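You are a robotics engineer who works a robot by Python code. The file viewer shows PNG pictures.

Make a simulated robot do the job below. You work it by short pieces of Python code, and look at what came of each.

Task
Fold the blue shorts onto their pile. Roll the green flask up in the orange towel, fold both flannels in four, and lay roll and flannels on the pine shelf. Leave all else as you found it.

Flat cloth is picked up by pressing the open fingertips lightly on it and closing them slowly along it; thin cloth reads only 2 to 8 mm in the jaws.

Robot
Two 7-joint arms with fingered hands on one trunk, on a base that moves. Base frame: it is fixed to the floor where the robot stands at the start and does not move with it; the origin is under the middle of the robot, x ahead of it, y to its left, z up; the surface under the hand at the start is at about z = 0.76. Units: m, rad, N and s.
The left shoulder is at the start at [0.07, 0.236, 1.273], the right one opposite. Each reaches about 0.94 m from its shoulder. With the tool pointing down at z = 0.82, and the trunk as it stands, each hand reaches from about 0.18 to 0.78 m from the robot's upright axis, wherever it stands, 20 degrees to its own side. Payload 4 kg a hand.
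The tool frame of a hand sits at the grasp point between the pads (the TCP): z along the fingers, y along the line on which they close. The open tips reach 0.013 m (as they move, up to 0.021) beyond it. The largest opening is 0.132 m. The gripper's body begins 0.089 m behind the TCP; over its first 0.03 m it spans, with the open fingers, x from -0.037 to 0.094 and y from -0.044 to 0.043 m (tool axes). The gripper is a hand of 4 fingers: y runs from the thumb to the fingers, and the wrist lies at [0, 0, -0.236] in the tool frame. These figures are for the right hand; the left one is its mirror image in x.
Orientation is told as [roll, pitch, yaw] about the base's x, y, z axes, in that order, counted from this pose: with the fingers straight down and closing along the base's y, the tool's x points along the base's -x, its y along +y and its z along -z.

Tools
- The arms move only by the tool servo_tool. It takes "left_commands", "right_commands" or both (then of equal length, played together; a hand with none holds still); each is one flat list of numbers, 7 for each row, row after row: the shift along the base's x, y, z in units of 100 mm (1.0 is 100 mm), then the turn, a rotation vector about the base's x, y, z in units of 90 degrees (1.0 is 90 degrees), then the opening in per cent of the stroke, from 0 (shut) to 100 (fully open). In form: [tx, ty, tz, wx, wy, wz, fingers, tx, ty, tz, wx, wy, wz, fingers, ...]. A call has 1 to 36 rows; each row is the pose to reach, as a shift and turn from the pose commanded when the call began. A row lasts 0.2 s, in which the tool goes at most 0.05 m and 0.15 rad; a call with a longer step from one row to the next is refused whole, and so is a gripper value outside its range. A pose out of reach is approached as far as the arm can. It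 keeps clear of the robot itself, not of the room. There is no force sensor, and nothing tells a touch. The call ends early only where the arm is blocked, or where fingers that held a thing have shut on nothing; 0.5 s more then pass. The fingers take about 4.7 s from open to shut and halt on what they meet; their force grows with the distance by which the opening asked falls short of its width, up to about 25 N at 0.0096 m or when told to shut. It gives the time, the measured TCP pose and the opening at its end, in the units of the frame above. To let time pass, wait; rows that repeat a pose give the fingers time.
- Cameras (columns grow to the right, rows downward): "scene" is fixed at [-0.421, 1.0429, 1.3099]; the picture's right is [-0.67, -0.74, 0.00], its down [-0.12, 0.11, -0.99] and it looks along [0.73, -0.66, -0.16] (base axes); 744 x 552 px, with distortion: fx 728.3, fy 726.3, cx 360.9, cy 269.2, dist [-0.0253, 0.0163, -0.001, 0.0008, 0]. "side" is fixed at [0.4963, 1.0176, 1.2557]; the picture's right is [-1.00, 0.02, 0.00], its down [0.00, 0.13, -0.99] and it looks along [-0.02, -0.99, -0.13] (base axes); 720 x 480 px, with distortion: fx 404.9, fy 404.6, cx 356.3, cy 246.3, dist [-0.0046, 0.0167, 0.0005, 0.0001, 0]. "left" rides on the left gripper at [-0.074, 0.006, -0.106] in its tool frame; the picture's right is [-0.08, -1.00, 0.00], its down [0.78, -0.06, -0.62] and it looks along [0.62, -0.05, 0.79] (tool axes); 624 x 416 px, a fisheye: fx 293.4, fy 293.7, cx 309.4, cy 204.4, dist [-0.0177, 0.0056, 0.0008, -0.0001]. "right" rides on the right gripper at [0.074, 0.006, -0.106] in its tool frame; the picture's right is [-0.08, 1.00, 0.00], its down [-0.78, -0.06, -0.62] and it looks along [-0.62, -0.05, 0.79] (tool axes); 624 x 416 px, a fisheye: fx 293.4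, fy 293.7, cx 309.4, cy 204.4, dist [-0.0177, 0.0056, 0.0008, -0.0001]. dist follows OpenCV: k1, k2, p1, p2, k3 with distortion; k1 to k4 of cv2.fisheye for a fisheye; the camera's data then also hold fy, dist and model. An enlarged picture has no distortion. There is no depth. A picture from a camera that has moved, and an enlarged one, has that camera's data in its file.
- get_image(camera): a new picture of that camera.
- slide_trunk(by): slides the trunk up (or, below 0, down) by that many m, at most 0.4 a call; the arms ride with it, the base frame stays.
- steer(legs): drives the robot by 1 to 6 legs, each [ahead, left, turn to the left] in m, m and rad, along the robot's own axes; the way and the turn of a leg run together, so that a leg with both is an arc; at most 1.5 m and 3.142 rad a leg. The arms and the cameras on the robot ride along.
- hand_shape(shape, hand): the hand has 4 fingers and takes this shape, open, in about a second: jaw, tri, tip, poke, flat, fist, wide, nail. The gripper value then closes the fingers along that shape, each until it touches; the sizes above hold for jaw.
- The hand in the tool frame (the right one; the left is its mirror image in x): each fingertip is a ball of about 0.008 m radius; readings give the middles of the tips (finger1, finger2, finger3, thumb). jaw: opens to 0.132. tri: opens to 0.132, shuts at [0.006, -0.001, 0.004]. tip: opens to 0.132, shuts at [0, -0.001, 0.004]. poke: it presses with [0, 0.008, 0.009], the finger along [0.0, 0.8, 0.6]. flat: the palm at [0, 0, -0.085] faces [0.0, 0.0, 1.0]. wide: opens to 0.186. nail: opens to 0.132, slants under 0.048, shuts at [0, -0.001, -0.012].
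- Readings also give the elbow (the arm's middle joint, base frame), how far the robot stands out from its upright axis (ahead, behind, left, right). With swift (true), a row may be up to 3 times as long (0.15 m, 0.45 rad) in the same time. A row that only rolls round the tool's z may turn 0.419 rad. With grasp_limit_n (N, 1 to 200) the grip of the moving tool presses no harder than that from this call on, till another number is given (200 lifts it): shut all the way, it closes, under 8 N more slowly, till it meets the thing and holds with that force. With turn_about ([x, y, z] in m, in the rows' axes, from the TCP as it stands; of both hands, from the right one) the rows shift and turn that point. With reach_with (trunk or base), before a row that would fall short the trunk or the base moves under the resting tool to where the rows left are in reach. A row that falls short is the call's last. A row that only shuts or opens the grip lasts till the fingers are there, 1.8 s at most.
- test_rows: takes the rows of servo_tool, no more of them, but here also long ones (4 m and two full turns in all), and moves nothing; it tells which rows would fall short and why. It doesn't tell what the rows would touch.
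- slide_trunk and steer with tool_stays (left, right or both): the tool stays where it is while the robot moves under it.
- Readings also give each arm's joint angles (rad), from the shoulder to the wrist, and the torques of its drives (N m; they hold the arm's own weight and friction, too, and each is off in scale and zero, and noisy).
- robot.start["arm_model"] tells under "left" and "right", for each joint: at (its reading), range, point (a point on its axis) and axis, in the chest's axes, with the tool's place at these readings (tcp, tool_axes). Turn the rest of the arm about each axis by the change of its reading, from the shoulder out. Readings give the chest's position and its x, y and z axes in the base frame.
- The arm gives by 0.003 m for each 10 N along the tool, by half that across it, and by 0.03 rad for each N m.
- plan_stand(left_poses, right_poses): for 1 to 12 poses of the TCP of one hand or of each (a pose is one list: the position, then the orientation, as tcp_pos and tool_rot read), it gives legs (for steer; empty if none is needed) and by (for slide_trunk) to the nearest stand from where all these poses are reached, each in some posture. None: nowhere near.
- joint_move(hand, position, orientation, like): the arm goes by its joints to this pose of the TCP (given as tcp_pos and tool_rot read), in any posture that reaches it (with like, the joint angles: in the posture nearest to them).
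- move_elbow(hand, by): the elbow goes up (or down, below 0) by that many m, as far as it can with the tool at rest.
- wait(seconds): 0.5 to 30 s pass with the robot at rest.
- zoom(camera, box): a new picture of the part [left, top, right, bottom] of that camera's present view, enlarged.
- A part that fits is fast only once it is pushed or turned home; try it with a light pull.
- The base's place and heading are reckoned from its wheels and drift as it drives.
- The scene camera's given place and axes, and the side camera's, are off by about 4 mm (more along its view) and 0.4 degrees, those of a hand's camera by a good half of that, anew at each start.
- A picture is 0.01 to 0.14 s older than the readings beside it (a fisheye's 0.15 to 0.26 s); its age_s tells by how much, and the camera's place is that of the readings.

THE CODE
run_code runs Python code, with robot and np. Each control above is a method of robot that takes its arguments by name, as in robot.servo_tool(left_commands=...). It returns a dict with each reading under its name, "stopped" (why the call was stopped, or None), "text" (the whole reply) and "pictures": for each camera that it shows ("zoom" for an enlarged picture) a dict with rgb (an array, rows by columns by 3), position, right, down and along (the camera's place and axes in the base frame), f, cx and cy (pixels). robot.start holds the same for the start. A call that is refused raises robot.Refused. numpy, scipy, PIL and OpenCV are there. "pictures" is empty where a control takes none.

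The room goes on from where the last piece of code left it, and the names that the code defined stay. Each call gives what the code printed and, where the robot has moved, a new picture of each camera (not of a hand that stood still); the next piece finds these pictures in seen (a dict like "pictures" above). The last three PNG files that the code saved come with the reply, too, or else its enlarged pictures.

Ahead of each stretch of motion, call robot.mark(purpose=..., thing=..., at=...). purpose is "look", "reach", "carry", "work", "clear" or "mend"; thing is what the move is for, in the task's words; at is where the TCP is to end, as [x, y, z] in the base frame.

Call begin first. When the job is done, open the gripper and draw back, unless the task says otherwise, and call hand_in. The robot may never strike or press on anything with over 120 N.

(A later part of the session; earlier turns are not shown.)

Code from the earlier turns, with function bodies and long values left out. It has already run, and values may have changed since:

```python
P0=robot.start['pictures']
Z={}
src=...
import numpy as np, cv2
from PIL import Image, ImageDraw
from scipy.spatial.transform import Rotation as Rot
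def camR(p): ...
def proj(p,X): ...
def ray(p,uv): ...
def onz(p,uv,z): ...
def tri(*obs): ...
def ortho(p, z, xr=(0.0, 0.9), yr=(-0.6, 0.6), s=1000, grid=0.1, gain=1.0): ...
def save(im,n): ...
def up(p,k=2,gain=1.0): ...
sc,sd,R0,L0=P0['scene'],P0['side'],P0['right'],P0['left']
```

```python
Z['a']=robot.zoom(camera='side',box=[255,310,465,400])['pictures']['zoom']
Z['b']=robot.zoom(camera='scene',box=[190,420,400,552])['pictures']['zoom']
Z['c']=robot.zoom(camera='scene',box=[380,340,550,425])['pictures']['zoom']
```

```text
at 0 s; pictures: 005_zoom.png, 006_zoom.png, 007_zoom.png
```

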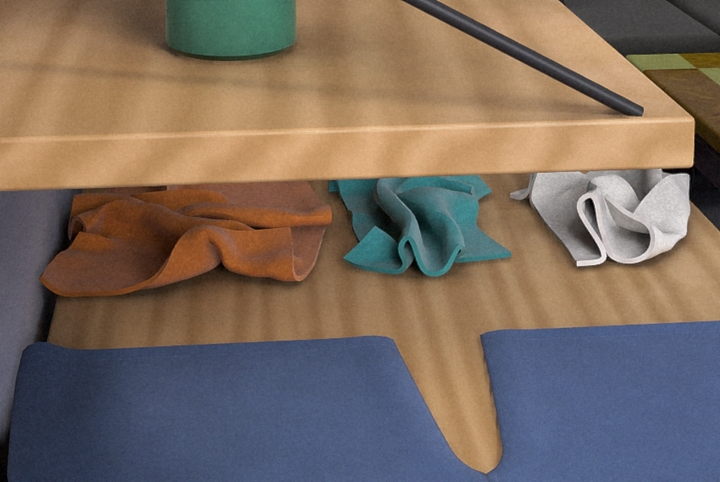

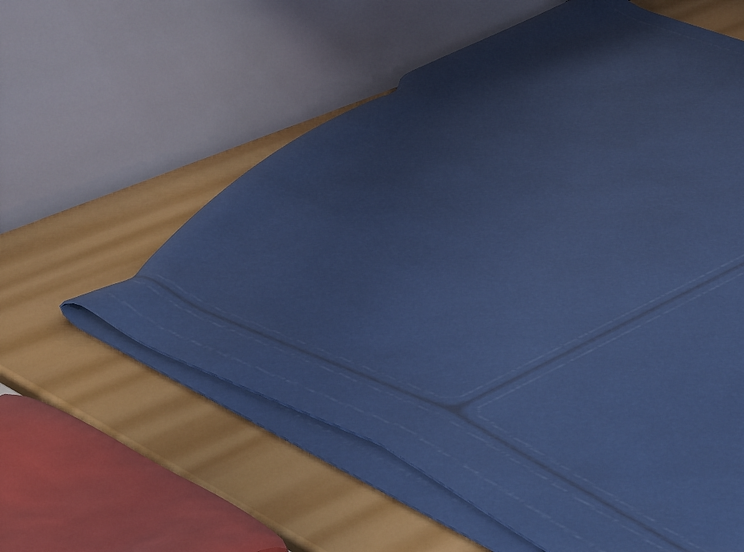

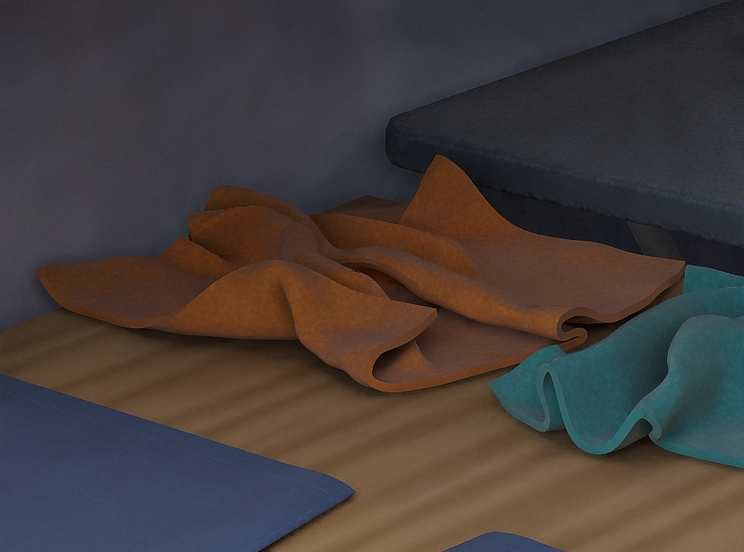

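```python
src2=r'''
AM=robot.start['arm_model']
R_DOWN=np.diag([-1.,1,-1])
def rpy2R(r): return Rot.from_euler('xyz',r).as_matrix()@R_DOWN
def R2rpy(R): return Rot.from_matrix(R@R_DOWN.T).as_euler('xyz')
def rv(a,t):
    a=np.asarray(a,float); a=a/np.linalg.norm(a); K=np.array([[0,-a[2],a[1]],[a[2],0,-a[0]],[-a[1],a[0],0]])
    return np.eye(3)+np.sin(t)*K+(1-np.cos(t))*K@K
def fk(h,q,cp=np.zeros(3),cR=np.eye(3)):
    m=AM[h]; R=cR.copy(); t=np.array(cp,float); pts=[]; ax=[]
    for i in range(7):
        p=np.array(m['point'][i]); a=np.array(m['axis'][i])
        pts.append(R@p+t); ax.append(R@a)
        Ri=rv(a,q[i]-m['at'][i]); t=t+R@(p-Ri@p); R=R@Ri
    return R@np.array(m['tcp'])+t, R@np.array(m['tool_axes']).T, np.array(pts), np.array(ax)
def ik(h,p,Rt,q0,cp,cR=np.eye(3),it=60,pull=0.0,qn=None):
    q=np.array(q0,float); lo,hi=np.array(AM[h]['range']).T
    for k in range(it):
        t,R,pts,ax=fk(h,q,cp,cR)
        e=np.r_[p-t,0.3*Rot.from_matrix(Rt@R.T).as_rotvec()]
        if np.linalg.norm(e)<2e-4 and (pull==0 or k>20): break
        J=np.vstack([np.cross(ax,t-pts).T,0.3*ax.T])
        free=np.ones(7)
        for _ in range(3):
            Jf=J*free; Ji=Jf.T@np.linalg.inv(Jf@Jf.T+1e-4*np.eye(6)); dq=Ji@e
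            if pull and k<it-10: dq+=free*((np.eye(7)-Ji@Jf)@(pull*((qn if qn is not None else (lo+hi)/2)-q)))
            bad=((q+dq<lo)&(q<=lo+1e-6))|((q+dq>hi)&(q>=hi-1e-6))
            if not (bad&(free>0)).any(): break
            free[bad]=0
        dq*=min(1,0.4/max(1e-9,np.abs(dq).max())); q=np.clip(q+dq,lo,hi)
    return q,np.linalg.norm(e)
'''
open('h2.py','w').write(src2); exec(src2)
S=robot.start
for h in ['left','right']:
    t,R,pts,ax=fk(h,S[h+'_joint angles'],S['chest position'],np.array(S['chest axes']).T)
    print(t,S[h+'_tcp_pos'],R2rpy(R)); print(np.linalg.norm(np.diff(pts,axis=0),axis=1))
    print(fk(h,np.zeros(7))[2], fk(h,np.zeros(7))[3], fk(h,np.zeros(7))[:2])
for z in [0.1,0.6,0.73]:
    print(z,onz(L0,[(255,153),(260,160),(236,262),(240,262)],z))
zz=robot.zoom(camera='left',box=[170,90,370,290])
r=robot.test_rows(left_commands=[0,0,-3,0,0,0,100])
print(r)
```

```text
[0.2323 0.2448 1.2963] [0.2341, 0.2465, 1.2954] [-0.0047 -0.0016  0.0039]
[0.0733 0.1042 0.2452 0.2819 0.0784 0.055 ]
[[ 0.0681  0.1609  0.0005]
 [ 0.0681  0.2342  0.0006]
 [ 0.0683  0.2344 -0.1036]
 [ 0.1     0.2345 -0.3467]
 [ 0.069   0.2348 -0.6269]
 [ 0.0691  0.2349 -0.7053]
 [ 0.0692  0.2349 -0.7603]] [[ 0.     -1.     -0.0011]
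 [ 1.     -0.      0.0015]
 [-0.0015 -0.001   1.0001]
 [ 0.     -1.     -0.001 ]
 [ 1.     -0.      0.0014]
 [-0.0001 -1.     -0.0009]
 [-0.0015 -0.0009  1.    ]] (array([ 0.0694,  0.2351, -0.9417]), array([[ 0.0001,  1.    ,  0.0015],
       [ 1.    , -0.0001,  0.0009],
       [ 0.0009,  0.0015, -1.    ]]))
[0.3363 0.0162 1.4283] [0.3386, 0.0179, 1.4272] [ 0.0046 -0.0013 -0.0039]
[0.0733 0.1043 0.2452 0.2819 0.0785 0.055 ]
[[ 0.0681 -0.1636  0.0002]
 [ 0.0681 -0.2369  0.0001]
 [ 0.0683 -0.2368 -0.1041]
 [ 0.1    -0.2365 -0.3472]
 [ 0.0691 -0.2362 -0.6274]
 [ 0.0692 -0.2362 -0.7059]
 [ 0.0693 -0.2361 -0.7609]] [[ 0.     -1.     -0.0011]
 [-1.      0.     -0.0015]
 [ 0.0015  0.0011 -0.9999]
 [ 0.     -1.0001 -0.0011]
 [-1.     -0.     -0.0015]
 [ 0.     -1.     -0.0011]
 [ 0.0015  0.0011 -1.    ]] (array([ 0.0695, -0.2359, -0.9422]), array([[-0.0001,  1.    ,  0.0015],
       [ 1.    ,  0.0001,  0.0011],
       [ 0.0011,  0.0015, -1.    ]]))
0.1 [[-0.4046  0.4645  0.1   ]
 [-0.4441  0.4391  0.1   ]
 [-1.2595  0.6304  0.1   ]
 [-1.2558  0.6015  0.1   ]]
0.6 [[-0.1309  0.3833  0.6   ]
 [-0.1552  0.3676  0.6   ]
 [-0.6571  0.4854  0.6   ]
 [-0.6548  0.4676  0.6   ]]
0.73 [[-0.0597  0.3621  0.73  ]
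 [-0.0801  0.349   0.73  ]
 [-0.5005  0.4477  0.73  ]
 [-0.4986  0.4328  0.73  ]]
{'stopped': None, 'text': 'left hand would fall short: row 1 (row 1: joint 4, 5 at its end (1 is at the shoulder); short by 0.261 m and 0.0 rad; the last pose is in reach with the trunk moved by -0.3 m; with reach_with the robot looks for a place from which the rows are in reach)\nleft fingertips at the last pose, as now bent (base frame): [[0.255, 0.319, 0.991], [0.232, 0.319, 0.991], [0.209, 0.319, 0.991], [0.233, 0.169, 0.993]]', 'left hand would fall short': 'row 1 (row 1: joint 4, 5 at its end (1 is at the shoulder); short by 0.261 m and 0.0 rad; the last pose is in reach with the trunk moved by -0.3 m; with reach_with the robot looks for a place from which the rows are in reach)', 'left fingertips at the last pose, as now bent (base frame)': [[0.255, 0.319, 0.991], [0.232, 0.319, 0.991], [0.209, 0.319, 0.991], [0.233, 0.169, 0.993]], 'pictures': {}}
at 0 s; pictures: scene, side, 008_zoom.png
```

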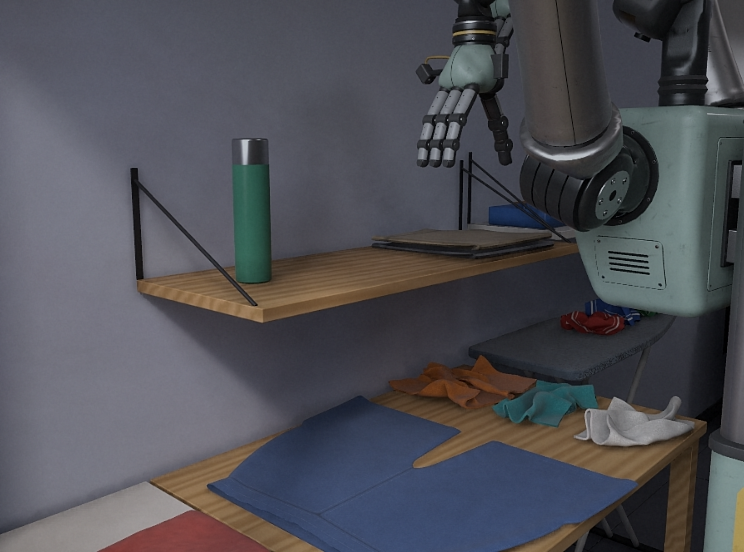

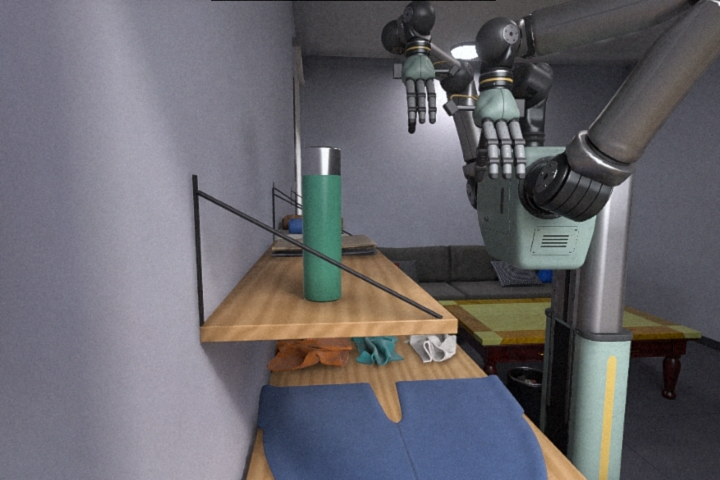

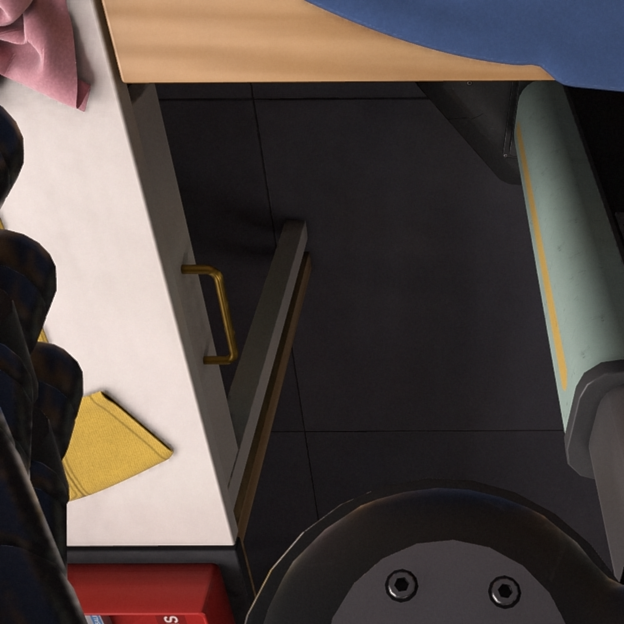

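```python
zp=zz['pictures']['zoom']
for z in [0.03,0.15,0.3]:
    print(z,onz(zp,[(420,84),(503,182),(520,184),(288,222),(307,224),(311,258)],z))
src3=r'''
TH=np.radians(4.7); U=np.array([np.cos(TH),np.sin(TH),0]); V=np.array([-np.sin(TH),np.cos(TH),0]); W=np.array([0,0,1.])
TR=np.array([U,V,W]).T
def T(u,v,z): return TR@np.array([u,v,z],float)
def iT(p): return np.asarray(p,float)@TR
def HR(h,tilt=0,yaw=0,roll=0):
    # degrees, table frame. yaw 0: camera on the far side, thumb inward; tilt: fingers lean toward the camera's side (ahead)
    R=R_DOWN if h=='left' else rv(W,np.pi)@R_DOWN
    return TR@rv(W,np.radians(yaw))@rv([0,1,0],-np.radians(tilt))@rv([1,0,0],np.radians(roll))@R
BOX={'shelf':([0.40,-0.41,1.075],[0.75,0.485,1.102]),'shelf2':([0.45,-1.3,1.075],[0.75,-0.42,1.17]),'table':([0.11,-0.425,0.70],[0.75,0.485,0.762]),
     'counter':([-0.45,0.485,0],[0.75,1.1,0.762]),'wall':([0.72,-2,0],[1.5,2,3]),'flask':([0.535,0.325,1.1],[0.60,0.392,1.33]),'iron':([0.37,-1.5,0.75],[0.72,-0.44,0.83]),
     'rodL':([0.41,0.465,1.1],[0.72,0.48,1.2]),'rodL2':([0.56,0.465,1.1],[0.72,0.48,1.29]),'rodR':([0.41,-0.41,1.1],[0.72,-0.395,1.2]),'rodR2':([0.56,-0.41,1.1],[0.72,-0.395,1.29])}
def boxd(P,b):
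    d=np.maximum(np.array(b[0])-P,P-np.array(b[1])); return np.linalg.norm(np.maximum(d,0),axis=-1)+np.minimum(d.max(-1),0)
def spheres(h,q,cp,cR):
    t,R,pts,ax=fk(h,q,cp,cR); L=[]
    for a,b,r0,r1,n,nm in [(pts[2],pts[3],0.055,0.055,6,'upper'),(pts[3],pts[4],0.055,0.04,8,'fore'),(pts[4],pts[5],0.045,0.043,3,'wrist'),(pts[5],t-R[:,2]*0.11,0.04,0.043,5,'palm')]:
        for s in np.linspace(0,1,n): L.append((a+(b-a)*s,r0+(r1-r0)*s,nm))
    sx=1 if h=='right' else -1
    L.append((t+R@np.array([sx*0.078,0.006,-0.11]),0.022,'cam'))
    return L
def clear(h,q,cp,cR,skip=(),chest=True):
    L=spheres(h,q,cp,cR); P=iT(np.array([l[0] for l in L])); r=np.array([l[1] for l in L]); best=(9,'','')
    for k,b in BOX.items():
        if k in skip: continue
        d=boxd(P,b)-r; i=d.argmin()
        if d[i]<best[0]: best=(round(float(d[i]),3),k,L[i][2])
    if chest:
        Pc=(np.array([l[0] for l in L])-cp)@cR
        d=(boxd(Pc,([-0.2,-0.16,-0.175],[0.165,0.16,0.09]))-r)[5:]; i=d.argmin()
        if d[i]<best[0]: best=(round(float(d[i]),3),'chest',L[i+5][2])
    return best
def margin(h,q):
    lo,hi=np.array(AM[h]['range']).T; return float(np.minimum(q-lo,hi-q).min())
def sols(h,p,R,cp,cR,n=25,seed=0):
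    rng=np.random.default_rng(seed); lo,hi=np.array(AM[h]['range']).T; out=[]
    for i in range(n):
        q0=np.array([0.5,0.5,0,1.3,0,0,0])+rng.normal(size=7)*[0.7,0.5,0.9,0.4,0.4,0.5,1.2]
        q,e=ik(h,p,R,np.clip(q0,lo,hi),cp,cR)
        if e<1e-3: out.append((q,clear(h,q,cp,cR),margin(h,q),fk(h,q,cp,cR)[2][3]))
    return out
'''
open('h3.py','w').write(src3); exec(src3)
print(iT(onz(R0,[(376,56.5),(302,52),(307,77.5),(456,54)],0.767)), iT(onz(L0,[(420.5,117),(213,67.5),(202,110.5),(535,124.5)],0.767)))
print(iT(onz(sc,[(412,466),(494,441),(460,431),(639,484),(360,396),(207,486)],0.771)))
print('flask',iT([0.5357,0.4038,1.3255]),'shelf',iT([0.3587,0.5104,1.0999]),iT([0.6771,0.5358,1.1]))
for bu,dz in [(-0.12,-0.2),(-0.16,-0.25)]:
  cp=T(bu,0,1.273+dz)
  for h,p in [('left',T(0.585,0.39,0.775)),('right',T(0.675,0.0,0.775))]:
    for tilt in [35,50]:
        s=sols(h,p,HR(h,tilt),cp,TR)
        s.sort(key=lambda a:-min(a[1][0]*5,a[2]))
        print(bu,dz,h,tilt,len(s))
        for a in s[:2]: print('   ',a[0].round(2),a[1],round(a[2],2),iT(a[3]).round(2))
```

```text
0.03 [[-0.1693  0.2472  0.03  ]
 [-0.3382  0.0824  0.03  ]
 [-0.3397  0.0504  0.03  ]
 [-0.4531  0.482   0.03  ]
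 [-0.4546  0.4459  0.03  ]
 [-0.5296  0.4398  0.03  ]]
0.15 [[-0.1276  0.2477  0.15  ]
 [-0.2817  0.0973  0.15  ]
 [-0.283   0.0682  0.15  ]
 [-0.3865  0.462   0.15  ]
 [-0.3879  0.429   0.15  ]
 [-0.4563  0.4234  0.15  ]]
0.3 [[-0.0754  0.2484  0.3   ]
 [-0.211   0.116   0.3   ]
 [-0.2122  0.0904  0.3   ]
 [-0.3033  0.4369  0.3   ]
 [-0.3045  0.4079  0.3   ]
 [-0.3647  0.403   0.3   ]]
[[ 0.4061  0.1559  0.767 ]
 [ 0.3697 -0.0312  0.767 ]
 [ 0.4405 -0.0303  0.767 ]
 [ 0.4076  0.3874  0.767 ]] [[ 0.093  -0.0415  0.767 ]
 [ 0.2112  0.4357  0.767 ]
 [ 0.1099  0.4765  0.767 ]
 [ 0.1149 -0.4178  0.767 ]]
[[ 0.4093  0.15    0.771 ]
 [ 0.3662 -0.04    0.771 ]
 [ 0.4418 -0.0372  0.771 ]
 [ 0.0934 -0.0481  0.771 ]
 [ 0.7235 -0.054   0.771 ]
 [ 0.6035  0.4374  0.771 ]]
flask [0.567  0.3585 1.3255] shelf [0.3993 0.4793 1.0999] [0.7187 0.4785 1.1   ]
-0.12 -0.2 left 35 24
    [ 0.69  0.05  0.61  1.48 -1.15 -1.57  2.11] (0.006, 'table', 'upper') 0.31 [0.19 0.27 0.82]
    [ 1.13 -0.3   0.95  1.4   1.45 -0.98 -0.69] (0.002, 'shelf', 'wrist') 0.01 [0.26 0.15 0.95]
-0.12 -0.2 left 50 25
    [ 0.45  0.79 -0.18  1.67 -0.9  -0.77  2.86] (0.041, 'table', 'palm') 0.14 [0.09 0.48 0.86]
    [ 0.41  0.62  0.01  1.66 -0.97 -0.87  2.7 ] (0.015, 'table', 'upper') 0.3 [0.09 0.44 0.83]
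-0.12 -0.2 right 35 23
    [ 1.04 -0.06 -0.61  0.93 -0.68 -1.26  2.8 ] (0.022, 'wall', 'cam') 0.2 [ 0.26 -0.2   0.92]
    [ 0.89 -0.29 -0.4   0.96  0.57 -1.29  1.49] (0.022, 'wall', 'cam') 0.11 [ 0.22 -0.13  0.89]
-0.12 -0.2 right 50 24
    [ 1.27  0.17 -1.35  1.14 -0.76 -0.92 -2.74] (0.041, 'table', 'palm') 0.26 [ 0.28 -0.26  0.98]
    [ 0.84  0.03 -0.78  1.23 -0.01 -1.19  2.36] (0.041, 'table', 'palm') 0.44 [ 0.22 -0.23  0.86]
-0.16 -0.25 left 35 24
    [ 1.25 -0.24  0.92  1.21  1.45 -0.93 -0.59] (0.003, 'shelf', 'wrist') 0.02 [0.24 0.18 0.94]
    [ 0.94  0.58 -0.17  1.21 -1.46 -0.97  2.99] (0.031, 'shelf', 'wrist') 0.01 [0.16 0.42 0.88]
-0.16 -0.25 left 50 25
    [ 0.66  0.72 -0.2   1.54 -1.03 -0.81  2.87] (0.019, 'table', 'upper') 0.13 [0.1  0.46 0.83]
    [ 0.94 -0.32  0.76  1.55  0.97 -1.24 -0.14] (0.027, 'table', 'upper') 0.08 [0.19 0.15 0.84]
-0.16 -0.25 right 35 24
    [ 1.23 -0.13 -0.57  0.65 -0.63 -1.18  2.7 ] (0.022, 'wall', 'cam') 0.27 [ 0.24 -0.17  0.94]
    [ 1.27 -0.13 -0.62  0.61 -0.71 -1.13  2.8 ] (0.022, 'wall', 'cam') 0.2 [ 0.24 -0.18  0.95]
-0.16 -0.25 right 50 24
    [ 1.08  0.04 -0.83  1.04 -0.41 -1.12  2.76] (0.041, 'table', 'palm') 0.24 [ 0.22 -0.23  0.88]
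    [ 1.   -0.01 -0.73  1.07 -0.19 -1.16  2.47] (0.038, 'table', 'upper') 0.39 [ 0.21 -0.21  0.86]
at 0 s; pictures: none, as the robot has not moved
```

```python
def simpath(h,q,poses,cp,cR,n=6,verbose=False,skip=(),pull=0):
    t,R,_,_=fk(h,q,cp,cR); worst=(9,); mm=9; emax=0; out=[]
    for p,Rt in poses:
        dr=Rot.from_matrix(Rt@R.T).as_rotvec()
        for s in np.linspace(0,1,n+1)[1:]:
            q,e=ik(h,t+(p-t)*s,Rot.from_rotvec(dr*s).as_matrix()@R,q,cp,cR,pull=pull)
            c=clear(h,q,cp,cR,skip); worst=min(worst,c); mm=min(mm,margin(h,q)); emax=max(emax,e)
        t,R=p,Rt; out.append(q)
        if verbose: print('   ',iT(p).round(3),q.round(2),c,round(e,3),iT(fk(h,q,cp,cR)[2][3]).round(2))
    return out,worst,round(mm,2),round(emax,3)
for bu,dz in [(-0.12,-0.15),(-0.12,-0.2)]:
  cp=T(bu,0,1.273+dz)
  for h,g,yaw,q0 in [('left',(0.58,0.405),0,[0.5,0.5,0.1,1.6,-0.9,-1,2.5]),('right',(0.68,-0.02),15,[0.9,0.1,-0.7,1.2,0,-1.1,2.3])]:
    q,e=ik(h,T(*g,0.775),HR(h,48,yaw),q0,cp,TR)
    print(bu,dz,h,q.round(2),e,clear(h,q,cp,TR))
    print(simpath(h,q,[(T(g[0]-0.08,g[1],0.86),HR(h,60,yaw)),(T(g[0]-0.18,g[1],0.89),HR(h,65,yaw)),(T(g[0]-0.28,g[1],0.89),HR(h,60,yaw))],cp,TR,verbose=True)[1:])
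```

```text
-0.12 -0.15 left [ 0.34  0.51  0.13  1.59 -0.88 -0.88  2.46] 0.00018915439918328124 (0.039, 'table', 'upper')
    [0.5   0.405 0.86 ] [ 0.07  0.53  0.38  2.03 -0.97 -0.82  2.61] (0.041, 'counter', 'upper') 0.0 [-0.    0.42  0.83]
    [0.4   0.405 0.89 ] [-0.24  0.47  0.66  2.35 -1.06 -0.68  2.73] (0.044, 'counter', 'upper') 0.0 [-0.1   0.41  0.83]
    [0.3   0.405 0.89 ] [-0.3   0.35  1.02  2.51 -1.47 -0.47  2.9 ] (0.064, 'counter', 'upper') 0.018 [-0.13  0.38  0.82]
((0.039, 'counter', 'upper'), 0.0, np.float64(0.018))
-0.12 -0.15 right [ 0.74  0.05 -0.54  1.19 -0.3  -0.97  2.19] 7.252699502409921e-06 (0.044, 'table', 'palm')
    [ 0.6  -0.02  0.86] [ 0.56  0.23 -0.64  1.73 -0.15 -1.09  2.24] (0.03, 'table', 'upper') 0.0 [ 0.15 -0.3   0.85]
    [ 0.5  -0.02  0.89] [ 0.56  0.47 -0.95  2.11  0.23 -1.21  2.22] (0.044, 'table', 'upper') 0.0 [ 0.14 -0.37  0.86]
    [ 0.4  -0.02  0.89] [ 0.91  0.64 -1.48  2.37  0.47 -1.48  2.45] (0.06, 'shelf', 'cam') 0.0 [ 0.19 -0.42  0.94]
((0.026, 'table', 'upper'), 0.15, np.float64(0.0))
-0.12 -0.2 left [ 0.43  0.48  0.21  1.62 -1.1  -0.98  2.58] 3.2880736458494804e-05 (-0.007, 'table', 'upper')
    [0.5   0.405 0.86 ] [ 0.24  0.48  0.46  2.05 -1.31 -0.89  2.81] (0.011, 'table', 'fore') 0.0 [0.05 0.41 0.79]
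    [0.4   0.405 0.89 ] [ 0.01  0.48  0.74  2.4  -1.47 -0.71  3.  ] (0.019, 'counter', 'upper') 0.001 [-0.03  0.41  0.77]
    [0.3   0.405 0.89 ] [-0.3   0.49  1.08  2.51 -1.47 -0.37  3.  ] (0.014, 'counter', 'upper') 0.037 [-0.13  0.42  0.79]
((-0.01, 'table', 'upper'), 0.0, np.float64(0.037))
-0.12 -0.2 right [ 0.76  0.02 -0.46  1.26 -0.37 -1.08  2.19] 7.710552042780375e-06 (0.025, 'table', 'upper')
    [ 0.6  -0.02  0.86] [ 0.6   0.16 -0.53  1.78 -0.29 -1.2   2.25] (-0.014, 'table', 'upper') 0.0 [ 0.17 -0.28  0.8 ]
    [ 0.5  -0.02  0.89] [ 0.55  0.37 -0.75  2.15 -0.09 -1.33  2.35] (-0.014, 'table', 'upper') 0.0 [ 0.14 -0.34  0.8 ]
    [ 0.4  -0.02  0.89] [ 0.5   0.41 -0.83  2.42 -0.09 -1.6   2.41] (-0.021, 'table', 'upper') 0.0 [ 0.12 -0.35  0.8 ]
((-0.023, 'table', 'upper'), 0.1, np.float64(0.0))
at 0 s; pictures: none, as the robot has not moved
```

```python
def tipclear(h,q,cp,cR):
    t,R,_,_=fk(h,q,cp,cR); P=iT(np.array([t+R@np.array(a) for a in [(0.03,0.1,0),(-0.03,0.1,0),(0,-0.08,0),(0,0,0.02)]]))
    return min((round(float(boxd(P,b).min()),3),k) for k,b in BOX.items())
bu=-0.14; dz=-0.12
QG={}
for h,g,yaw,q0,rdy in [('left',(0.58,0.405),0,[0.5,0.5,0.1,1.6,-0.9,-1,2.5],[(0.42,0.40,0.86,50),(0.30,0.40,0.88,40)]),('right',(0.68,-0.02),15,[0.9,0.1,-0.7,1.2,0,-1.1,2.3],[(0.50,-0.03,0.86,52),(0.31,-0.10,0.88,45)])]:
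    cp=T(bu,0,1.273+dz)
    q,e=ik(h,T(*g,0.775),HR(h,48,yaw),q0,cp,TR)
    print(h,q.round(2),e,clear(h,q,cp,TR))
    o=simpath(h,q,[(T(*a[:3]),HR(h,a[3],yaw)) for a in rdy],cp,TR,verbose=True); print(o[1:])
    qg=o[0][-1]; QG[h]=qg; qs=np.array(S[h+'_joint angles'])
    for d in [0,dz]:
      cp=T(bu,0,1.273+d); print(' trunk',d)
      for s in np.linspace(0,1,9):
        qq=qs+(qg-qs)*s; print('     ',iT(fk(h,qq,cp,TR)[0]).round(2),clear(h,qq,cp,TR),tipclear(h,qq,cp,TR))
```

```text
left [ 0.36  0.52  0.04  1.48 -0.73 -0.81  2.37] 1.776458042999538e-06 (0.044, 'table', 'palm')
    [0.42 0.4  0.86] [ 0.03  0.58  0.43  2.12 -1.33 -0.85  2.95] (0.064, 'shelf', 'cam') 0.0 [-0.04  0.44  0.87]
    [0.3  0.4  0.88] [-0.33  0.54  0.78  2.4  -1.47 -0.62  3.  ] (0.07, 'counter', 'upper') 0.053 [-0.14  0.43  0.88]
((0.057, 'table', 'palm'), 0.0, np.float64(0.053))
 trunk 0
      [0.09 0.24 1.3 ] (0.072, 'chest', 'palm') (0.329, 'rodL')
      [0.15 0.25 1.28] (0.111, 'chest', 'palm') (0.287, 'shelf')
      [0.2  0.26 1.26] (0.153, 'chest', 'palm') (0.229, 'shelf')
      [0.25 0.27 1.24] (0.195, 'chest', 'palm') (0.178, 'shelf')
      [0.29 0.29 1.21] (0.192, 'rodL', 'palm') (0.119, 'shelf')
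      [0.32 0.32 1.17] (0.149, 'rodL', 'palm') (0.084, 'shelf')
      [0.34 0.35 1.12] (0.12, 'shelf', 'palm') (0.047, 'shelf')
      [0.33 0.39 1.05] (0.111, 'shelf', 'palm') (0.016, 'shelf')
      [0.3  0.41 0.97] (0.107, 'shelf', 'cam') (0.114, 'shelf')
 trunk -0.12
      [0.09 0.24 1.18] (0.072, 'chest', 'palm') (0.29, 'shelf')
      [0.15 0.25 1.16] (0.111, 'chest', 'palm') (0.224, 'shelf')
      [0.2  0.26 1.14] (0.153, 'chest', 'palm') (0.146, 'shelf')
      [0.25 0.27 1.12] (0.181, 'shelf', 'palm') (0.088, 'shelf')
      [0.29 0.29 1.09] (0.137, 'shelf', 'palm') (0.069, 'shelf')
      [0.32 0.32 1.05] (0.106, 'shelf', 'palm') (0.047, 'shelf')
      [0.34 0.35 1.  ] (0.1, 'shelf', 'palm') (0.002, 'shelf')
      [0.33 0.39 0.93] (0.106, 'counter', 'upper') (0.077, 'shelf')
      [0.3  0.41 0.85] (0.07, 'counter', 'upper') (0.068, 'counter')
right [ 0.79  0.03 -0.58  1.01 -0.26 -0.85  2.18] 2.3177190853978545e-05 (0.044, 'table', 'palm')
    [ 0.5  -0.03  0.86] [ 0.4   0.22 -0.56  1.95 -0.31 -1.29  2.3 ] (0.034, 'table', 'upper') 0.0 [ 0.09 -0.3   0.85]
    [ 0.31 -0.1   0.88] [-0.16 -0.4   0.01  2.51 -1.01 -1.65  2.07] (0.007, 'chest', 'fore') 0.013 [-0.09 -0.1   0.83]
((0.007, 'chest', 'fore'), 0.0, np.float64(0.013))
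 trunk 0
      [0.19 0.01 1.43] (0.176, 'chest', 'cam') (0.37, 'shelf')
      [0.08 0.15 1.36] (0.106, 'chest', 'palm') (0.337, 'shelf')
      [-0.01  0.23  1.4 ] (0.049, 'chest', 'palm') (0.438, 'shelf')
      [-0.03  0.28  1.48] (0.062, 'chest', 'palm') (0.532, 'rodL')
      [0.04 0.29 1.55] (0.073, 'chest', 'palm') (0.485, 'flask')
      [0.16 0.26 1.55] (0.092, 'chest', 'cam') (0.364, 'flask')
      [0.31 0.18 1.44] (0.075, 'chest', 'fore') (0.257, 'flask')
      [0.39 0.07 1.23] (0.033, 'chest', 'fore') (0.111, 'shelf')
      [ 0.32 -0.1   0.99] (0.007, 'chest', 'fore') (0.068, 'shelf')
 trunk -0.12
      [0.19 0.01 1.31] (0.176, 'chest', 'cam') (0.272, 'shelf')
      [0.08 0.15 1.24] (0.106, 'chest', 'palm') (0.275, 'shelf')
      [-0.01  0.23  1.28] (0.049, 'chest', 'palm') (0.391, 'shelf')
      [-0.03  0.28  1.36] (0.062, 'chest', 'palm') (0.488, 'shelf')
      [0.04 0.29 1.43] (0.073, 'chest', 'palm') (0.413, 'rodL')
      [0.16 0.26 1.43] (0.092, 'chest', 'cam') (0.314, 'rodL')
      [0.31 0.18 1.32] (0.075, 'chest', 'fore') (0.181, 'shelf')
      [0.39 0.07 1.11] (0.033, 'chest', 'fore') (0.011, 'shelf')
      [ 0.32 -0.1   0.87] (0.007, 'chest', 'fore') (0.092, 'table')
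at 0 s; pictures: none, as the robot has not moved
```

```python
bu=-0.18; dz=-0.10
for h,rdy,path in [('left',(0.25,0.42,1.0,30,0),[(0.32,0.41,0.88,42,0),(0.45,0.405,0.84,48,0),(0.58,0.405,0.775,48,0)]),
                   ('right',(0.25,-0.2,1.0,30,15),[(0.34,-0.12,0.88,42,15),(0.5,-0.05,0.84,48,15),(0.68,-0.02,0.775,48,15)])]:
    cp=T(bu,0,1.273)
    s=sols(h,T(*rdy[:3]),HR(h,*rdy[3:]),cp,TR,n=40)
    s.sort(key=lambda a:-min(a[1][0]*5,a[2]))
    qs=np.array(S[h+'_joint angles'])
    for a in s[:6]:
        qg=a[0]; cp=T(bu,0,1.273)
        w=min(min(clear(h,qs+(qg-qs)*x,cp,TR)[:2],tipclear(h,qs+(qg-qs)*x,cp,TR)) for x in np.linspace(0,1,15))
        cp=T(bu,0,1.273+dz)
        o=simpath(h,qg,[(T(*b[:3]),HR(h,*b[3:])) for b in path],cp,TR)
        print(h,qg.round(2),a[1],round(a[2],2),iT(a[3]).round(2),'| jm',w,'| path',o[0][-1].round(2),o[1:])
```

```text
left [ 0.92  1.77 -1.    2.38 -1.01 -0.28 -2.55] (0.119, 'shelf', 'cam') 0.13 [-0.14  0.58  1.31] | jm (0.072, 'chest') | path [ 1.2   0.95 -1.6   1.31 -0.36 -0.33 -3.  ] ((0.044, 'table', 'palm'), 0.0, np.float64(0.0))
left [ 0.38  1.91 -0.61  2.39 -0.78 -0.25 -2.51] (0.119, 'shelf', 'cam') 0.12 [-0.13  0.57  1.37] | jm (0.072, 'chest') | path [ 1.2   0.95 -1.6   1.31 -0.36 -0.33 -3.  ] ((0.044, 'table', 'palm'), 0.0, np.float64(0.0))
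left [ 2.5   1.82 -2.34  2.37 -1.37 -0.33 -2.59] (0.119, 'shelf', 'cam') 0.09 [-0.13  0.58  1.21] | jm (0.072, 'chest') | path [ 1.67  0.8  -2.45  1.33 -0.11 -0.25 -2.54] ((0.044, 'table', 'palm'), 0.0, np.float64(0.0))
left [-0.59  1.31  0.76  2.37 -1.39 -0.34 -2.59] (0.119, 'shelf', 'cam') 0.07 [-0.13  0.58  1.2 ] | jm (0.072, 'chest') | path [-1.15  2.57  0.13  1.5   0.09 -0.26 -2.18] ((0.027, 'shelf', 'wrist'), 0.0, np.float64(0.047))
left [-0.24  2.5  -0.54  2.4  -0.01 -0.21 -2.38] (0.119, 'shelf', 'cam') 0.06 [-0.02  0.45  1.53] | jm (0.072, 'chest') | path [-1.15  2.57  0.13  1.5   0.09 -0.26 -2.18] ((0.027, 'shelf', 'wrist'), 0.0, np.float64(0.047))
left [-1.1   1.39  1.17  2.37 -1.24 -0.31 -2.57] (0.119, 'shelf', 'cam') 0.05 [-0.14  0.58  1.25] | jm (0.072, 'chest') | path [-1.15  2.57  0.13  1.5   0.09 -0.26 -2.18] ((0.027, 'shelf', 'wrist'), 0.0, np.float64(0.047))
at 0 s; pictures: none, as the robot has not moved
```

```python
def best(h,p,R,cp,cR,n=14,skip=()):
    s=[a for a in sols(h,p,R,cp,cR,n=n) if a[0][6]>-1.5 or True]
    s.sort(key=lambda a:-min(a[1][0]*8,a[2])); return s
for bu,dz in [(-0.15,-0.05)]:
  cp=T(bu,0,1.273+dz)
  for h,g,sg in [('left',(0.58,0.405),-1),('right',(0.68,-0.02),1)]:
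    for yaw in [20,40,60]:
      print(h,yaw)
      for p,tl in [((g[0],g[1],0.775),45),((0.42,g[1],0.87),50),((0.27,g[1],0.95),35)]:
        s=best(h,T(*p),HR(h,tl,sg*yaw),cp,TR)
        print('    ',p,[(a[0].round(2),a[1][:2],round(a[2],2),iT(a[3]).round(2)) for a in s[:1]])
```

```text
left 20
     (0.58, 0.405, 0.775) [(array([ 0.51,  0.46,  0.15,  1.03, -0.94, -0.6 ,  1.91]), (0.048, 'table'), 0.53, array([0.1 , 0.39, 0.97]))]
     (0.42, 0.405, 0.87) [(array([-0.07,  0.72,  0.37,  1.86, -1.12, -0.42,  2.52]), (0.053, 'shelf'), 0.35, array([-0.07,  0.47,  0.97]))]
     (0.27, 0.405, 0.95) [(array([ 2.07,  0.06,  1.99,  2.33,  1.46, -0.2 , -2.69]), (0.105, 'shelf'), 0.0, array([0.23, 0.28, 1.38]))]
left 40
     (0.58, 0.405, 0.775) [(array([ 0.88,  0.03,  1.15,  0.89, -0.1 , -1.43,  0.03]), (0.048, 'table'), 0.43, array([0.19, 0.27, 1.01]))]
     (0.42, 0.405, 0.87) [(array([ 0.02,  1.21, -0.11,  1.68, -0.82,  0.16,  2.49]), (0.053, 'shelf'), 0.51, array([-0.05,  0.56,  1.1 ]))]
     (0.27, 0.405, 0.95) [(array([-0.83,  1.22,  0.99,  2.18, -1.24,  0.1 ,  2.78]), (0.104, 'shelf'), 0.22, array([-0.14,  0.57,  1.15]))]
left 60
     (0.58, 0.405, 0.775) []
     (0.42, 0.405, 0.87) [(array([ 0.71,  1.26, -0.85,  1.38, -0.94,  0.54,  2.19]), (0.053, 'shelf'), 0.53, array([0.02, 0.56, 1.14]))]
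     (0.27, 0.405, 0.95) [(array([ 0.6 ,  1.83, -0.84,  2.05, -0.78,  0.47,  2.56]), (0.102, 'shelf'), 0.45, array([-0.1 ,  0.58,  1.29]))]
right 20
     (0.68, -0.02, 0.775) [(array([ 0.96,  0.03, -0.86,  0.63, -0.39, -0.51,  2.41]), (0.037, 'shelf'), 0.44, array([ 0.21, -0.22,  1.04]))]
     (0.42, -0.02, 0.87) [(array([ 0.08,  0.11, -0.56,  2.06,  0.19, -1.21,  1.62]), (0.053, 'shelf'), 0.46, array([-0.03, -0.26,  0.88]))]
     (0.27, -0.02, 0.95) [(array([ 1.9 ,  0.25, -1.88,  2.45, -1.34, -0.55, -1.3 ]), (0.073, 'chest'), 0.07, array([ 0.25, -0.29,  1.33]))]
right 40
     (0.68, -0.02, 0.775) [(array([ 0.95, -0.2 ,  0.31,  0.41, -0.25, -0.73,  0.96]), (0.031, 'wall'), 0.2, array([ 0.21, -0.18,  1.05]))]
     (0.42, -0.02, 0.87) [(array([ 0.25,  0.25, -0.32,  1.97, -1.03, -0.93,  2.47]), (0.053, 'shelf'), 0.43, array([ 0.03, -0.31,  0.9 ]))]
     (0.27, -0.02, 0.95) [(array([ 0.28,  0.27, -0.86,  2.47,  0.79, -1.92,  1.14]), (0.035, 'chest'), 0.05, array([ 0.03, -0.31,  0.9 ]))]
right 60
     (0.68, -0.02, 0.775) []
     (0.42, -0.02, 0.87) [(array([ 0.68,  0.68, -0.84,  1.85, -0.9 , -0.35,  2.64]), (0.039, 'shelf'), 0.36, array([ 0.11, -0.44,  1.01]))]
     (0.27, -0.02, 0.95) [(array([ 2.25,  0.48, -2.46,  2.41, -0.29, -0.29, -2.57]), (0.102, 'shelf'), 0.11, array([ 0.18, -0.38,  1.4 ]))]
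at 0 s; pictures: none, as the robot has not moved
```

```python
save(ortho(L0,0.0,(-1.4,0.4),(-1.2,0.9),s=500,grid=0.2,gain=2.0),'a')
save(ortho(sd,0.0,(-1.6,0.4),(-2.2,0.0),s=400,grid=0.2,gain=2.0),'b')
bu=-0.32; dz=-0.05
for h,rdy,path in [('left',(0.22,0.42,0.93,40,-30),[(0.42,0.405,0.84,45,-30),(0.58,0.405,0.775,45,-30)]),
                   ('right',(0.22,-0.12,0.93,40,25),[(0.50,-0.05,0.84,45,25),(0.68,-0.02,0.775,45,25)])]:
    cp=T(bu,0,1.273)
    s=best(h,T(*rdy[:3]),HR(h,*rdy[3:]),cp,TR,n=30)
    qs=np.array(S[h+'_joint angles'])
    for a in s[:5]:
        qg=a[0]; cp=T(bu,0,1.273)
        w=min(min(clear(h,qs+(qg-qs)*x,cp,TR)[:2],tipclear(h,qs+(qg-qs)*x,cp,TR)) for x in np.linspace(0,1,15))
        cp=T(-0.15,0,1.273+dz)
        o=simpath(h,qg,[(T(*b[:3]),HR(h,*b[3:])) for b in path],cp,TR)
        print(h,qg.round(2),a[1],round(a[2],2),iT(a[3]).round(2),'| jm',w,'| path',o[0][-1].round(2),o[1:])
```

```text
left [-0.13  1.31  0.04  1.86 -0.89 -0.05  2.77] (0.165, 'shelf', 'cam') 0.23 [-0.23  0.57  1.18] | jm (0.072, 'chest') | path [ 0.73  0.74 -0.53  0.89 -0.89 -0.07  2.18] ((0.044, 'shelf', 'wrist'), 0.26, np.float64(0.0))
left [-0.13  1.33  0.03  1.86 -0.87 -0.04  2.78] (0.165, 'shelf', 'cam') 0.22 [-0.23  0.57  1.19] | jm (0.072, 'chest') | path [ 0.73  0.75 -0.54  0.89 -0.89 -0.06  2.19] ((0.044, 'shelf', 'wrist'), 0.25, np.float64(0.0))
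left [-0.14  1.35  0.01  1.87 -0.84 -0.03  2.79] (0.165, 'shelf', 'cam') 0.21 [-0.23  0.57  1.19] | jm (0.072, 'chest') | path [ 0.73  0.75 -0.55  0.89 -0.88 -0.06  2.2 ] ((0.043, 'shelf', 'wrist'), 0.24, np.float64(0.0))
left [-0.11  1.46 -0.12  1.88 -0.71  0.01  2.85] (0.165, 'shelf', 'cam') 0.15 [-0.23  0.58  1.23] | jm (0.072, 'chest') | path [ 0.74  0.76 -0.6   0.9  -0.86 -0.03  2.23] ((0.042, 'shelf', 'wrist'), 0.18, np.float64(0.0))
left [-0.1   1.46 -0.13  1.88 -0.71  0.01  2.85] (0.165, 'shelf', 'cam') 0.15 [-0.23  0.58  1.23] | jm (0.072, 'chest') | path [ 0.74  0.76 -0.6   0.9  -0.86 -0.03  2.23] ((0.042, 'shelf', 'wrist'), 0.18, np.float64(0.0))
right [ 0.09 -0.09 -0.32  2.17  1.05 -1.6   0.4 ] (0.066, 'chest', 'fore') 0.31 [-0.19 -0.19  0.93] | jm (0.044, 'shelf') | path [ 0.8  -0.31  0.23  0.66  0.03 -0.73  1.02] ((0.036, 'wall', 'cam'), 0.0, np.float64(0.0))
right [ 0.08 -0.1  -0.32  2.17  1.03 -1.6   0.41] (0.066, 'chest', 'fore') 0.31 [-0.19 -0.19  0.93] | jm (0.043, 'shelf') | path [ 0.8  -0.31  0.23  0.66  0.03 -0.73  1.02] ((0.036, 'wall', 'cam'), 0.0, np.float64(0.0))
right [ 0.12 -0.05 -0.36  2.16  1.18 -1.61  0.34] (0.069, 'chest', 'fore') 0.29 [-0.18 -0.21  0.93] | jm (0.045, 'shelf') | path [ 0.8  -0.31  0.23  0.66  0.03 -0.73  1.02] ((0.036, 'wall', 'cam'), 0.0, np.float64(0.0))
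right [ 1.84  0.74 -2.28  2.19 -0.51 -0.64 -2.44] (0.166, 'shelf', 'cam') 0.28 [ 0.02 -0.45  1.33] | jm (0.056, 'shelf') | path [ 1.36  0.03 -2.21  0.64 -0.26  0.02 -2.64] ((-0.027, 'shelf', 'fore'), 0.29, np.float64(0.0))
right [ 0.95  0.88 -1.16  2.17 -1.03 -0.78 -2.73] (0.166, 'shelf', 'cam') 0.27 [-0.05 -0.49  1.14] | jm (0.063, 'shelf') | path [ 1.26  0.07 -1.83  0.61 -0.38 -0.07 -3.  ] ((-0.012, 'shelf', 'fore'), 0.0, np.float64(0.0))
at 0 s; pictures: a.png, b.png
```

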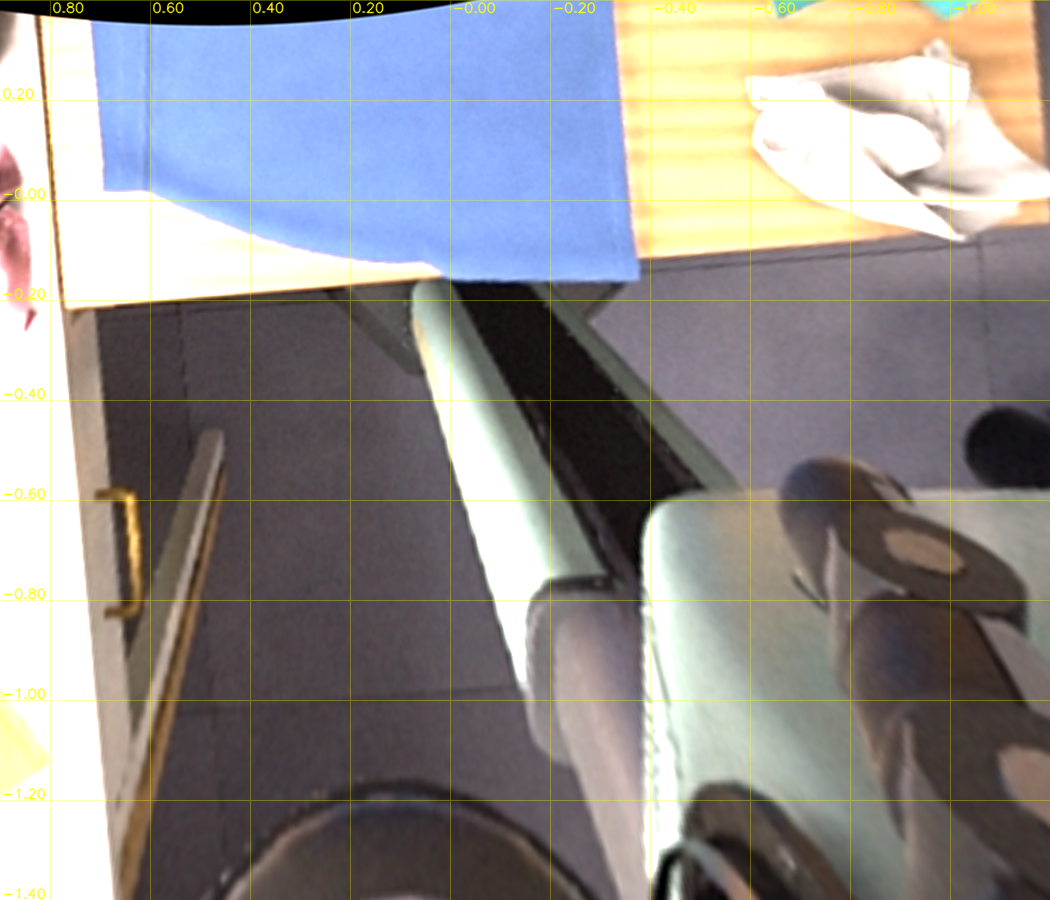

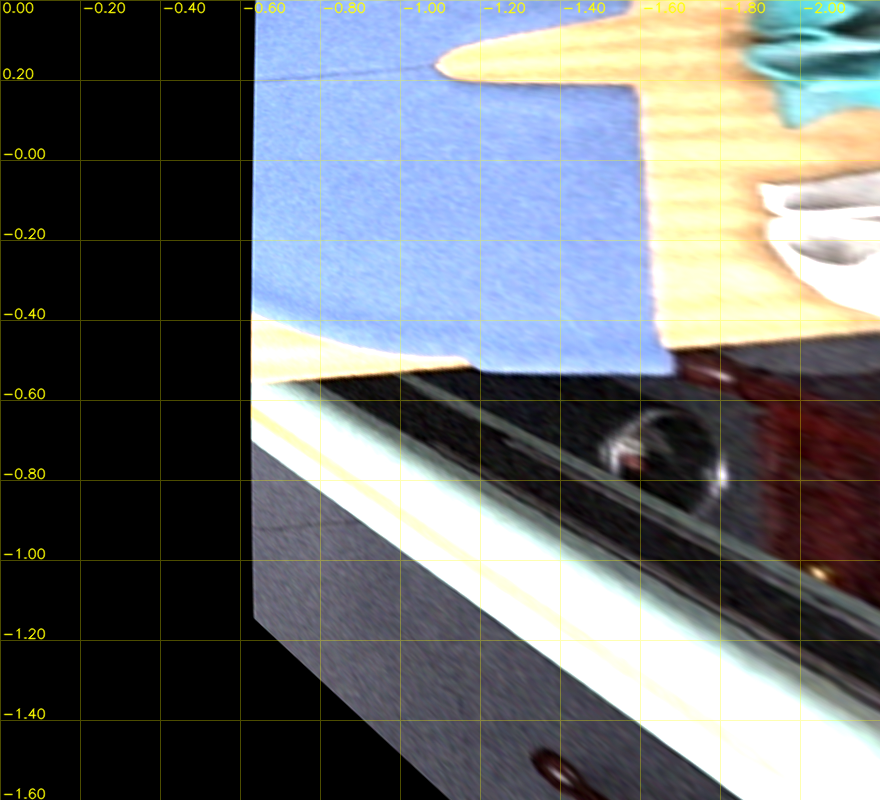

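```python
ST=dict(robot.start); TIPS=[]
def upd(r,show=True):
    for k,v in r.items():
        if k not in('pictures','text'): ST[k]=v
    for h in ['left','right']:
        if h+'_fingertips' in r: TIPS.append((h,r[h+'_shape'],r[h+'_opening'],np.array(r[h+'_fingertips'])))
    if r.get('stopped'): print('STOPPED',r['stopped'])
    extra=[l for l in r['text'].split('\n') if not any(l.startswith(x) for x in ['time','left_','right_','trunk travel','robot x','stands out','chest '])]
    if extra: print('  >>',extra)
    if show: status()
    return r
def chest(): return np.array(ST['chest position']),np.array(ST['chest axes']).T
def pose(h): return np.array(ST[h+'_tcp_pos']),rpy2R(ST[h+'_tool_rot'])
def tipsW(h):
    p,R=pose(h); return p+np.array(ST[h+'_fingertips'])@R.T
def status():
    cp,cR=chest(); print('t',ST['time'],'base',ST['robot x, y, heading'],'chest(T)',iT(cp).round(3))
    for h in ['left','right']:
        q=np.array(ST[h+'_joint angles'])
        print(h,'T',iT(ST[h+'_tcp_pos']).round(4),'open',ST[h+'_opening'],'q',q.round(2),clear(h,q,cp,cR),'tq',ST[h+'_joint torques'])
robot.mark(purpose='reach',thing='blue shorts',at=list(T(0.58,0.405,0.78)))
r=upd(robot.steer(legs=[[-0.32,-0.014,0.081]])); print(r['text'])
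```

```text
t 2.0 base [-0.3117, -0.027, 0.076] chest(T) [-0.319 -0.003  1.273]
left T [-0.0855  0.2411  1.2968] open 0.1318 q [ 0.37  2.42  0.71  2.4  -1.28  1.33 -1.9 ] (0.072, 'chest', 'palm') tq [1.04, 5.2, 1.11, -5.6, 0.08, -0.08, 0.06]
right T [0.0172 0.012  1.4292] open 0.132 q [ 2.89  0.07 -2.33  1.4   1.4   1.8  -2.52] (0.177, 'chest', 'cam') tq [7.95, 5.79, 1.63, -5.48, 0.11, -0.11, 0.01]
time: 2.0
left_tcp_pos: [-0.105, 0.2333, 1.2968]
left_tool_rot: [-0.007, -0.004, 0.082]
left_opening: 0.1318
left_shape: jaw
left_fingertips: [[-0.0227, 0.0746, 0.0049], [0.0002, 0.0735, 0.0056], [0.0223, 0.0747, 0.005], [0.0005, -0.0756, 0.0041]]
left_joint angles: [0.367, 2.423, 0.714, 2.4, -1.283, 1.333, -1.895]
left_joint torques: [1.04, 5.2, 1.11, -5.6, 0.08, -0.08, 0.06]
left_elbow: [-0.355, 0.4171, 1.5379]
right_tcp_pos: [0.0162, 0.0134, 1.4292]
right_tool_rot: [0.002, -0.004, 0.072]
right_opening: 0.132
right_shape: jaw
right_fingertips: [[0.0232, 0.0737, 0.005], [-0.0005, 0.0738, 0.0046], [-0.0229, 0.0741, 0.0053], [0.0003, -0.0752, 0.0039]]
right_joint angles: [2.889, 0.072, -2.328, 1.403, 1.403, 1.805, -2.519]
right_joint torques: [7.95, 5.79, 1.63, -5.48, 0.11, -0.11, 0.01]
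right_elbow: [-0.118, -0.253, 1.6049]
trunk travel left (down, up): [-0.752, 0.188]
robot x, y, heading: [-0.3117, -0.027, 0.076]
stands out: [0.43, 0.29, 0.53, 0.31]
chest position: [-0.3181, -0.0289, 1.273]
chest axes: [[0.997, 0.077, 0.0034], [-0.077, 0.997, -0.0011], [-0.0035, 0.0008, 1.0]]
at 2 s; pictures: scene, right, left, side
```

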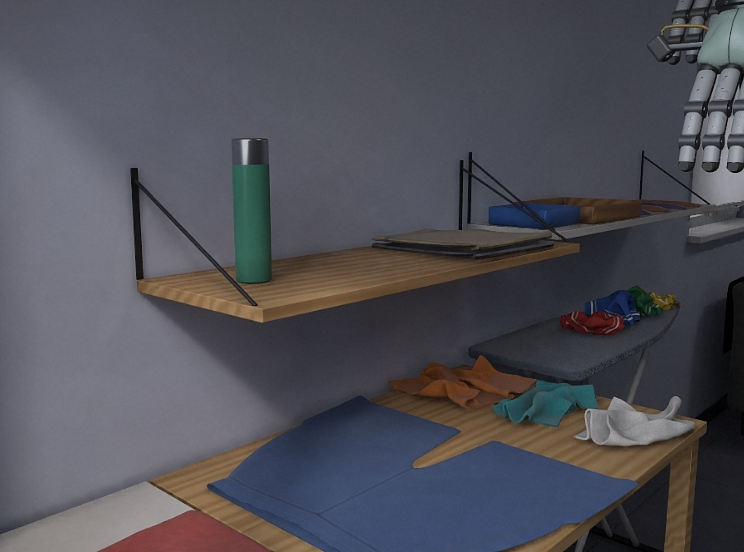

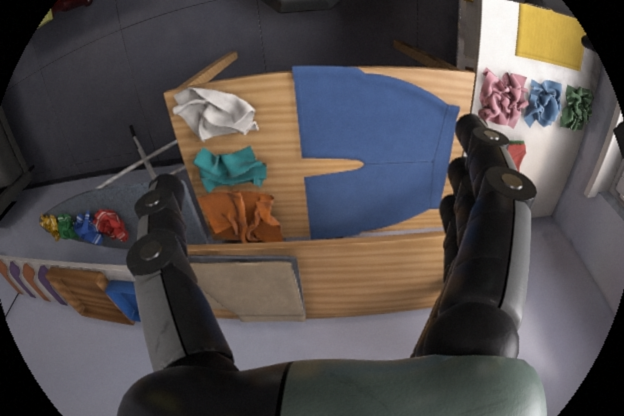

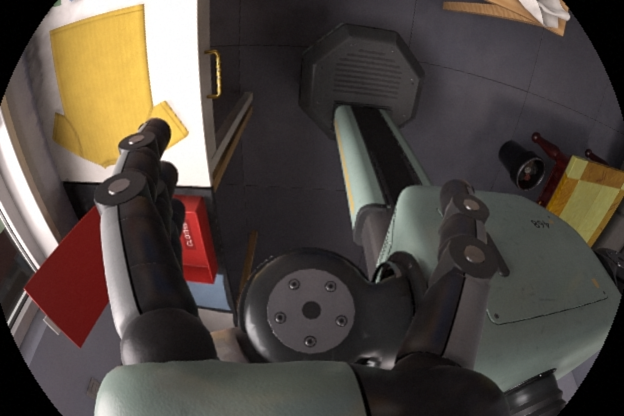

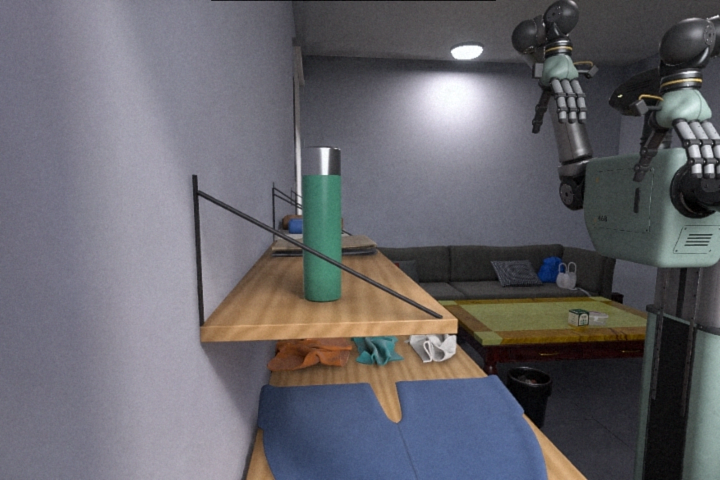

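```python
def tcam(p):
    q=dict(p)
    for k in ['position','right','down','along']: q[k]=iT(p[k])
    return q
def orthoT(p,z,ur=(0.0,0.8),vr=(-0.5,0.55),s=1300,grid=0.05,gain=1.0): return ortho(tcam(p),z,ur,vr,s,grid,gain)
P1=dict(seen)
save(orthoT(P1['right'],0.765),'a')
save(orthoT(P1['left'],0.25,(-0.9,0.2),(-0.5,0.6),700,0.1,2.0),'b')
print(iT(onz(P1['left'],[(252,93),(247,92),(250,110)],0.6)), iT(onz(P1['left'],[(252,93),(247,92),(250,110)],0.55)))
print('door top corner',iT(tri((P1['left'],(251,93)),(L0,(240,225)))[0]))
z=robot.zoom(camera='right',box=[160,70,310,250])
```

```text
[[-0.2517  0.386   0.6   ]
 [-0.2489  0.4004  0.6   ]
 [-0.304   0.392   0.6   ]] [[-0.2666  0.3946  0.55  ]
 [-0.2636  0.4099  0.55  ]
 [-0.3221  0.401   0.55  ]]
door top corner [-0.1686  0.3718  0.8593]
at 2 s; pictures: a.png, b.png
```

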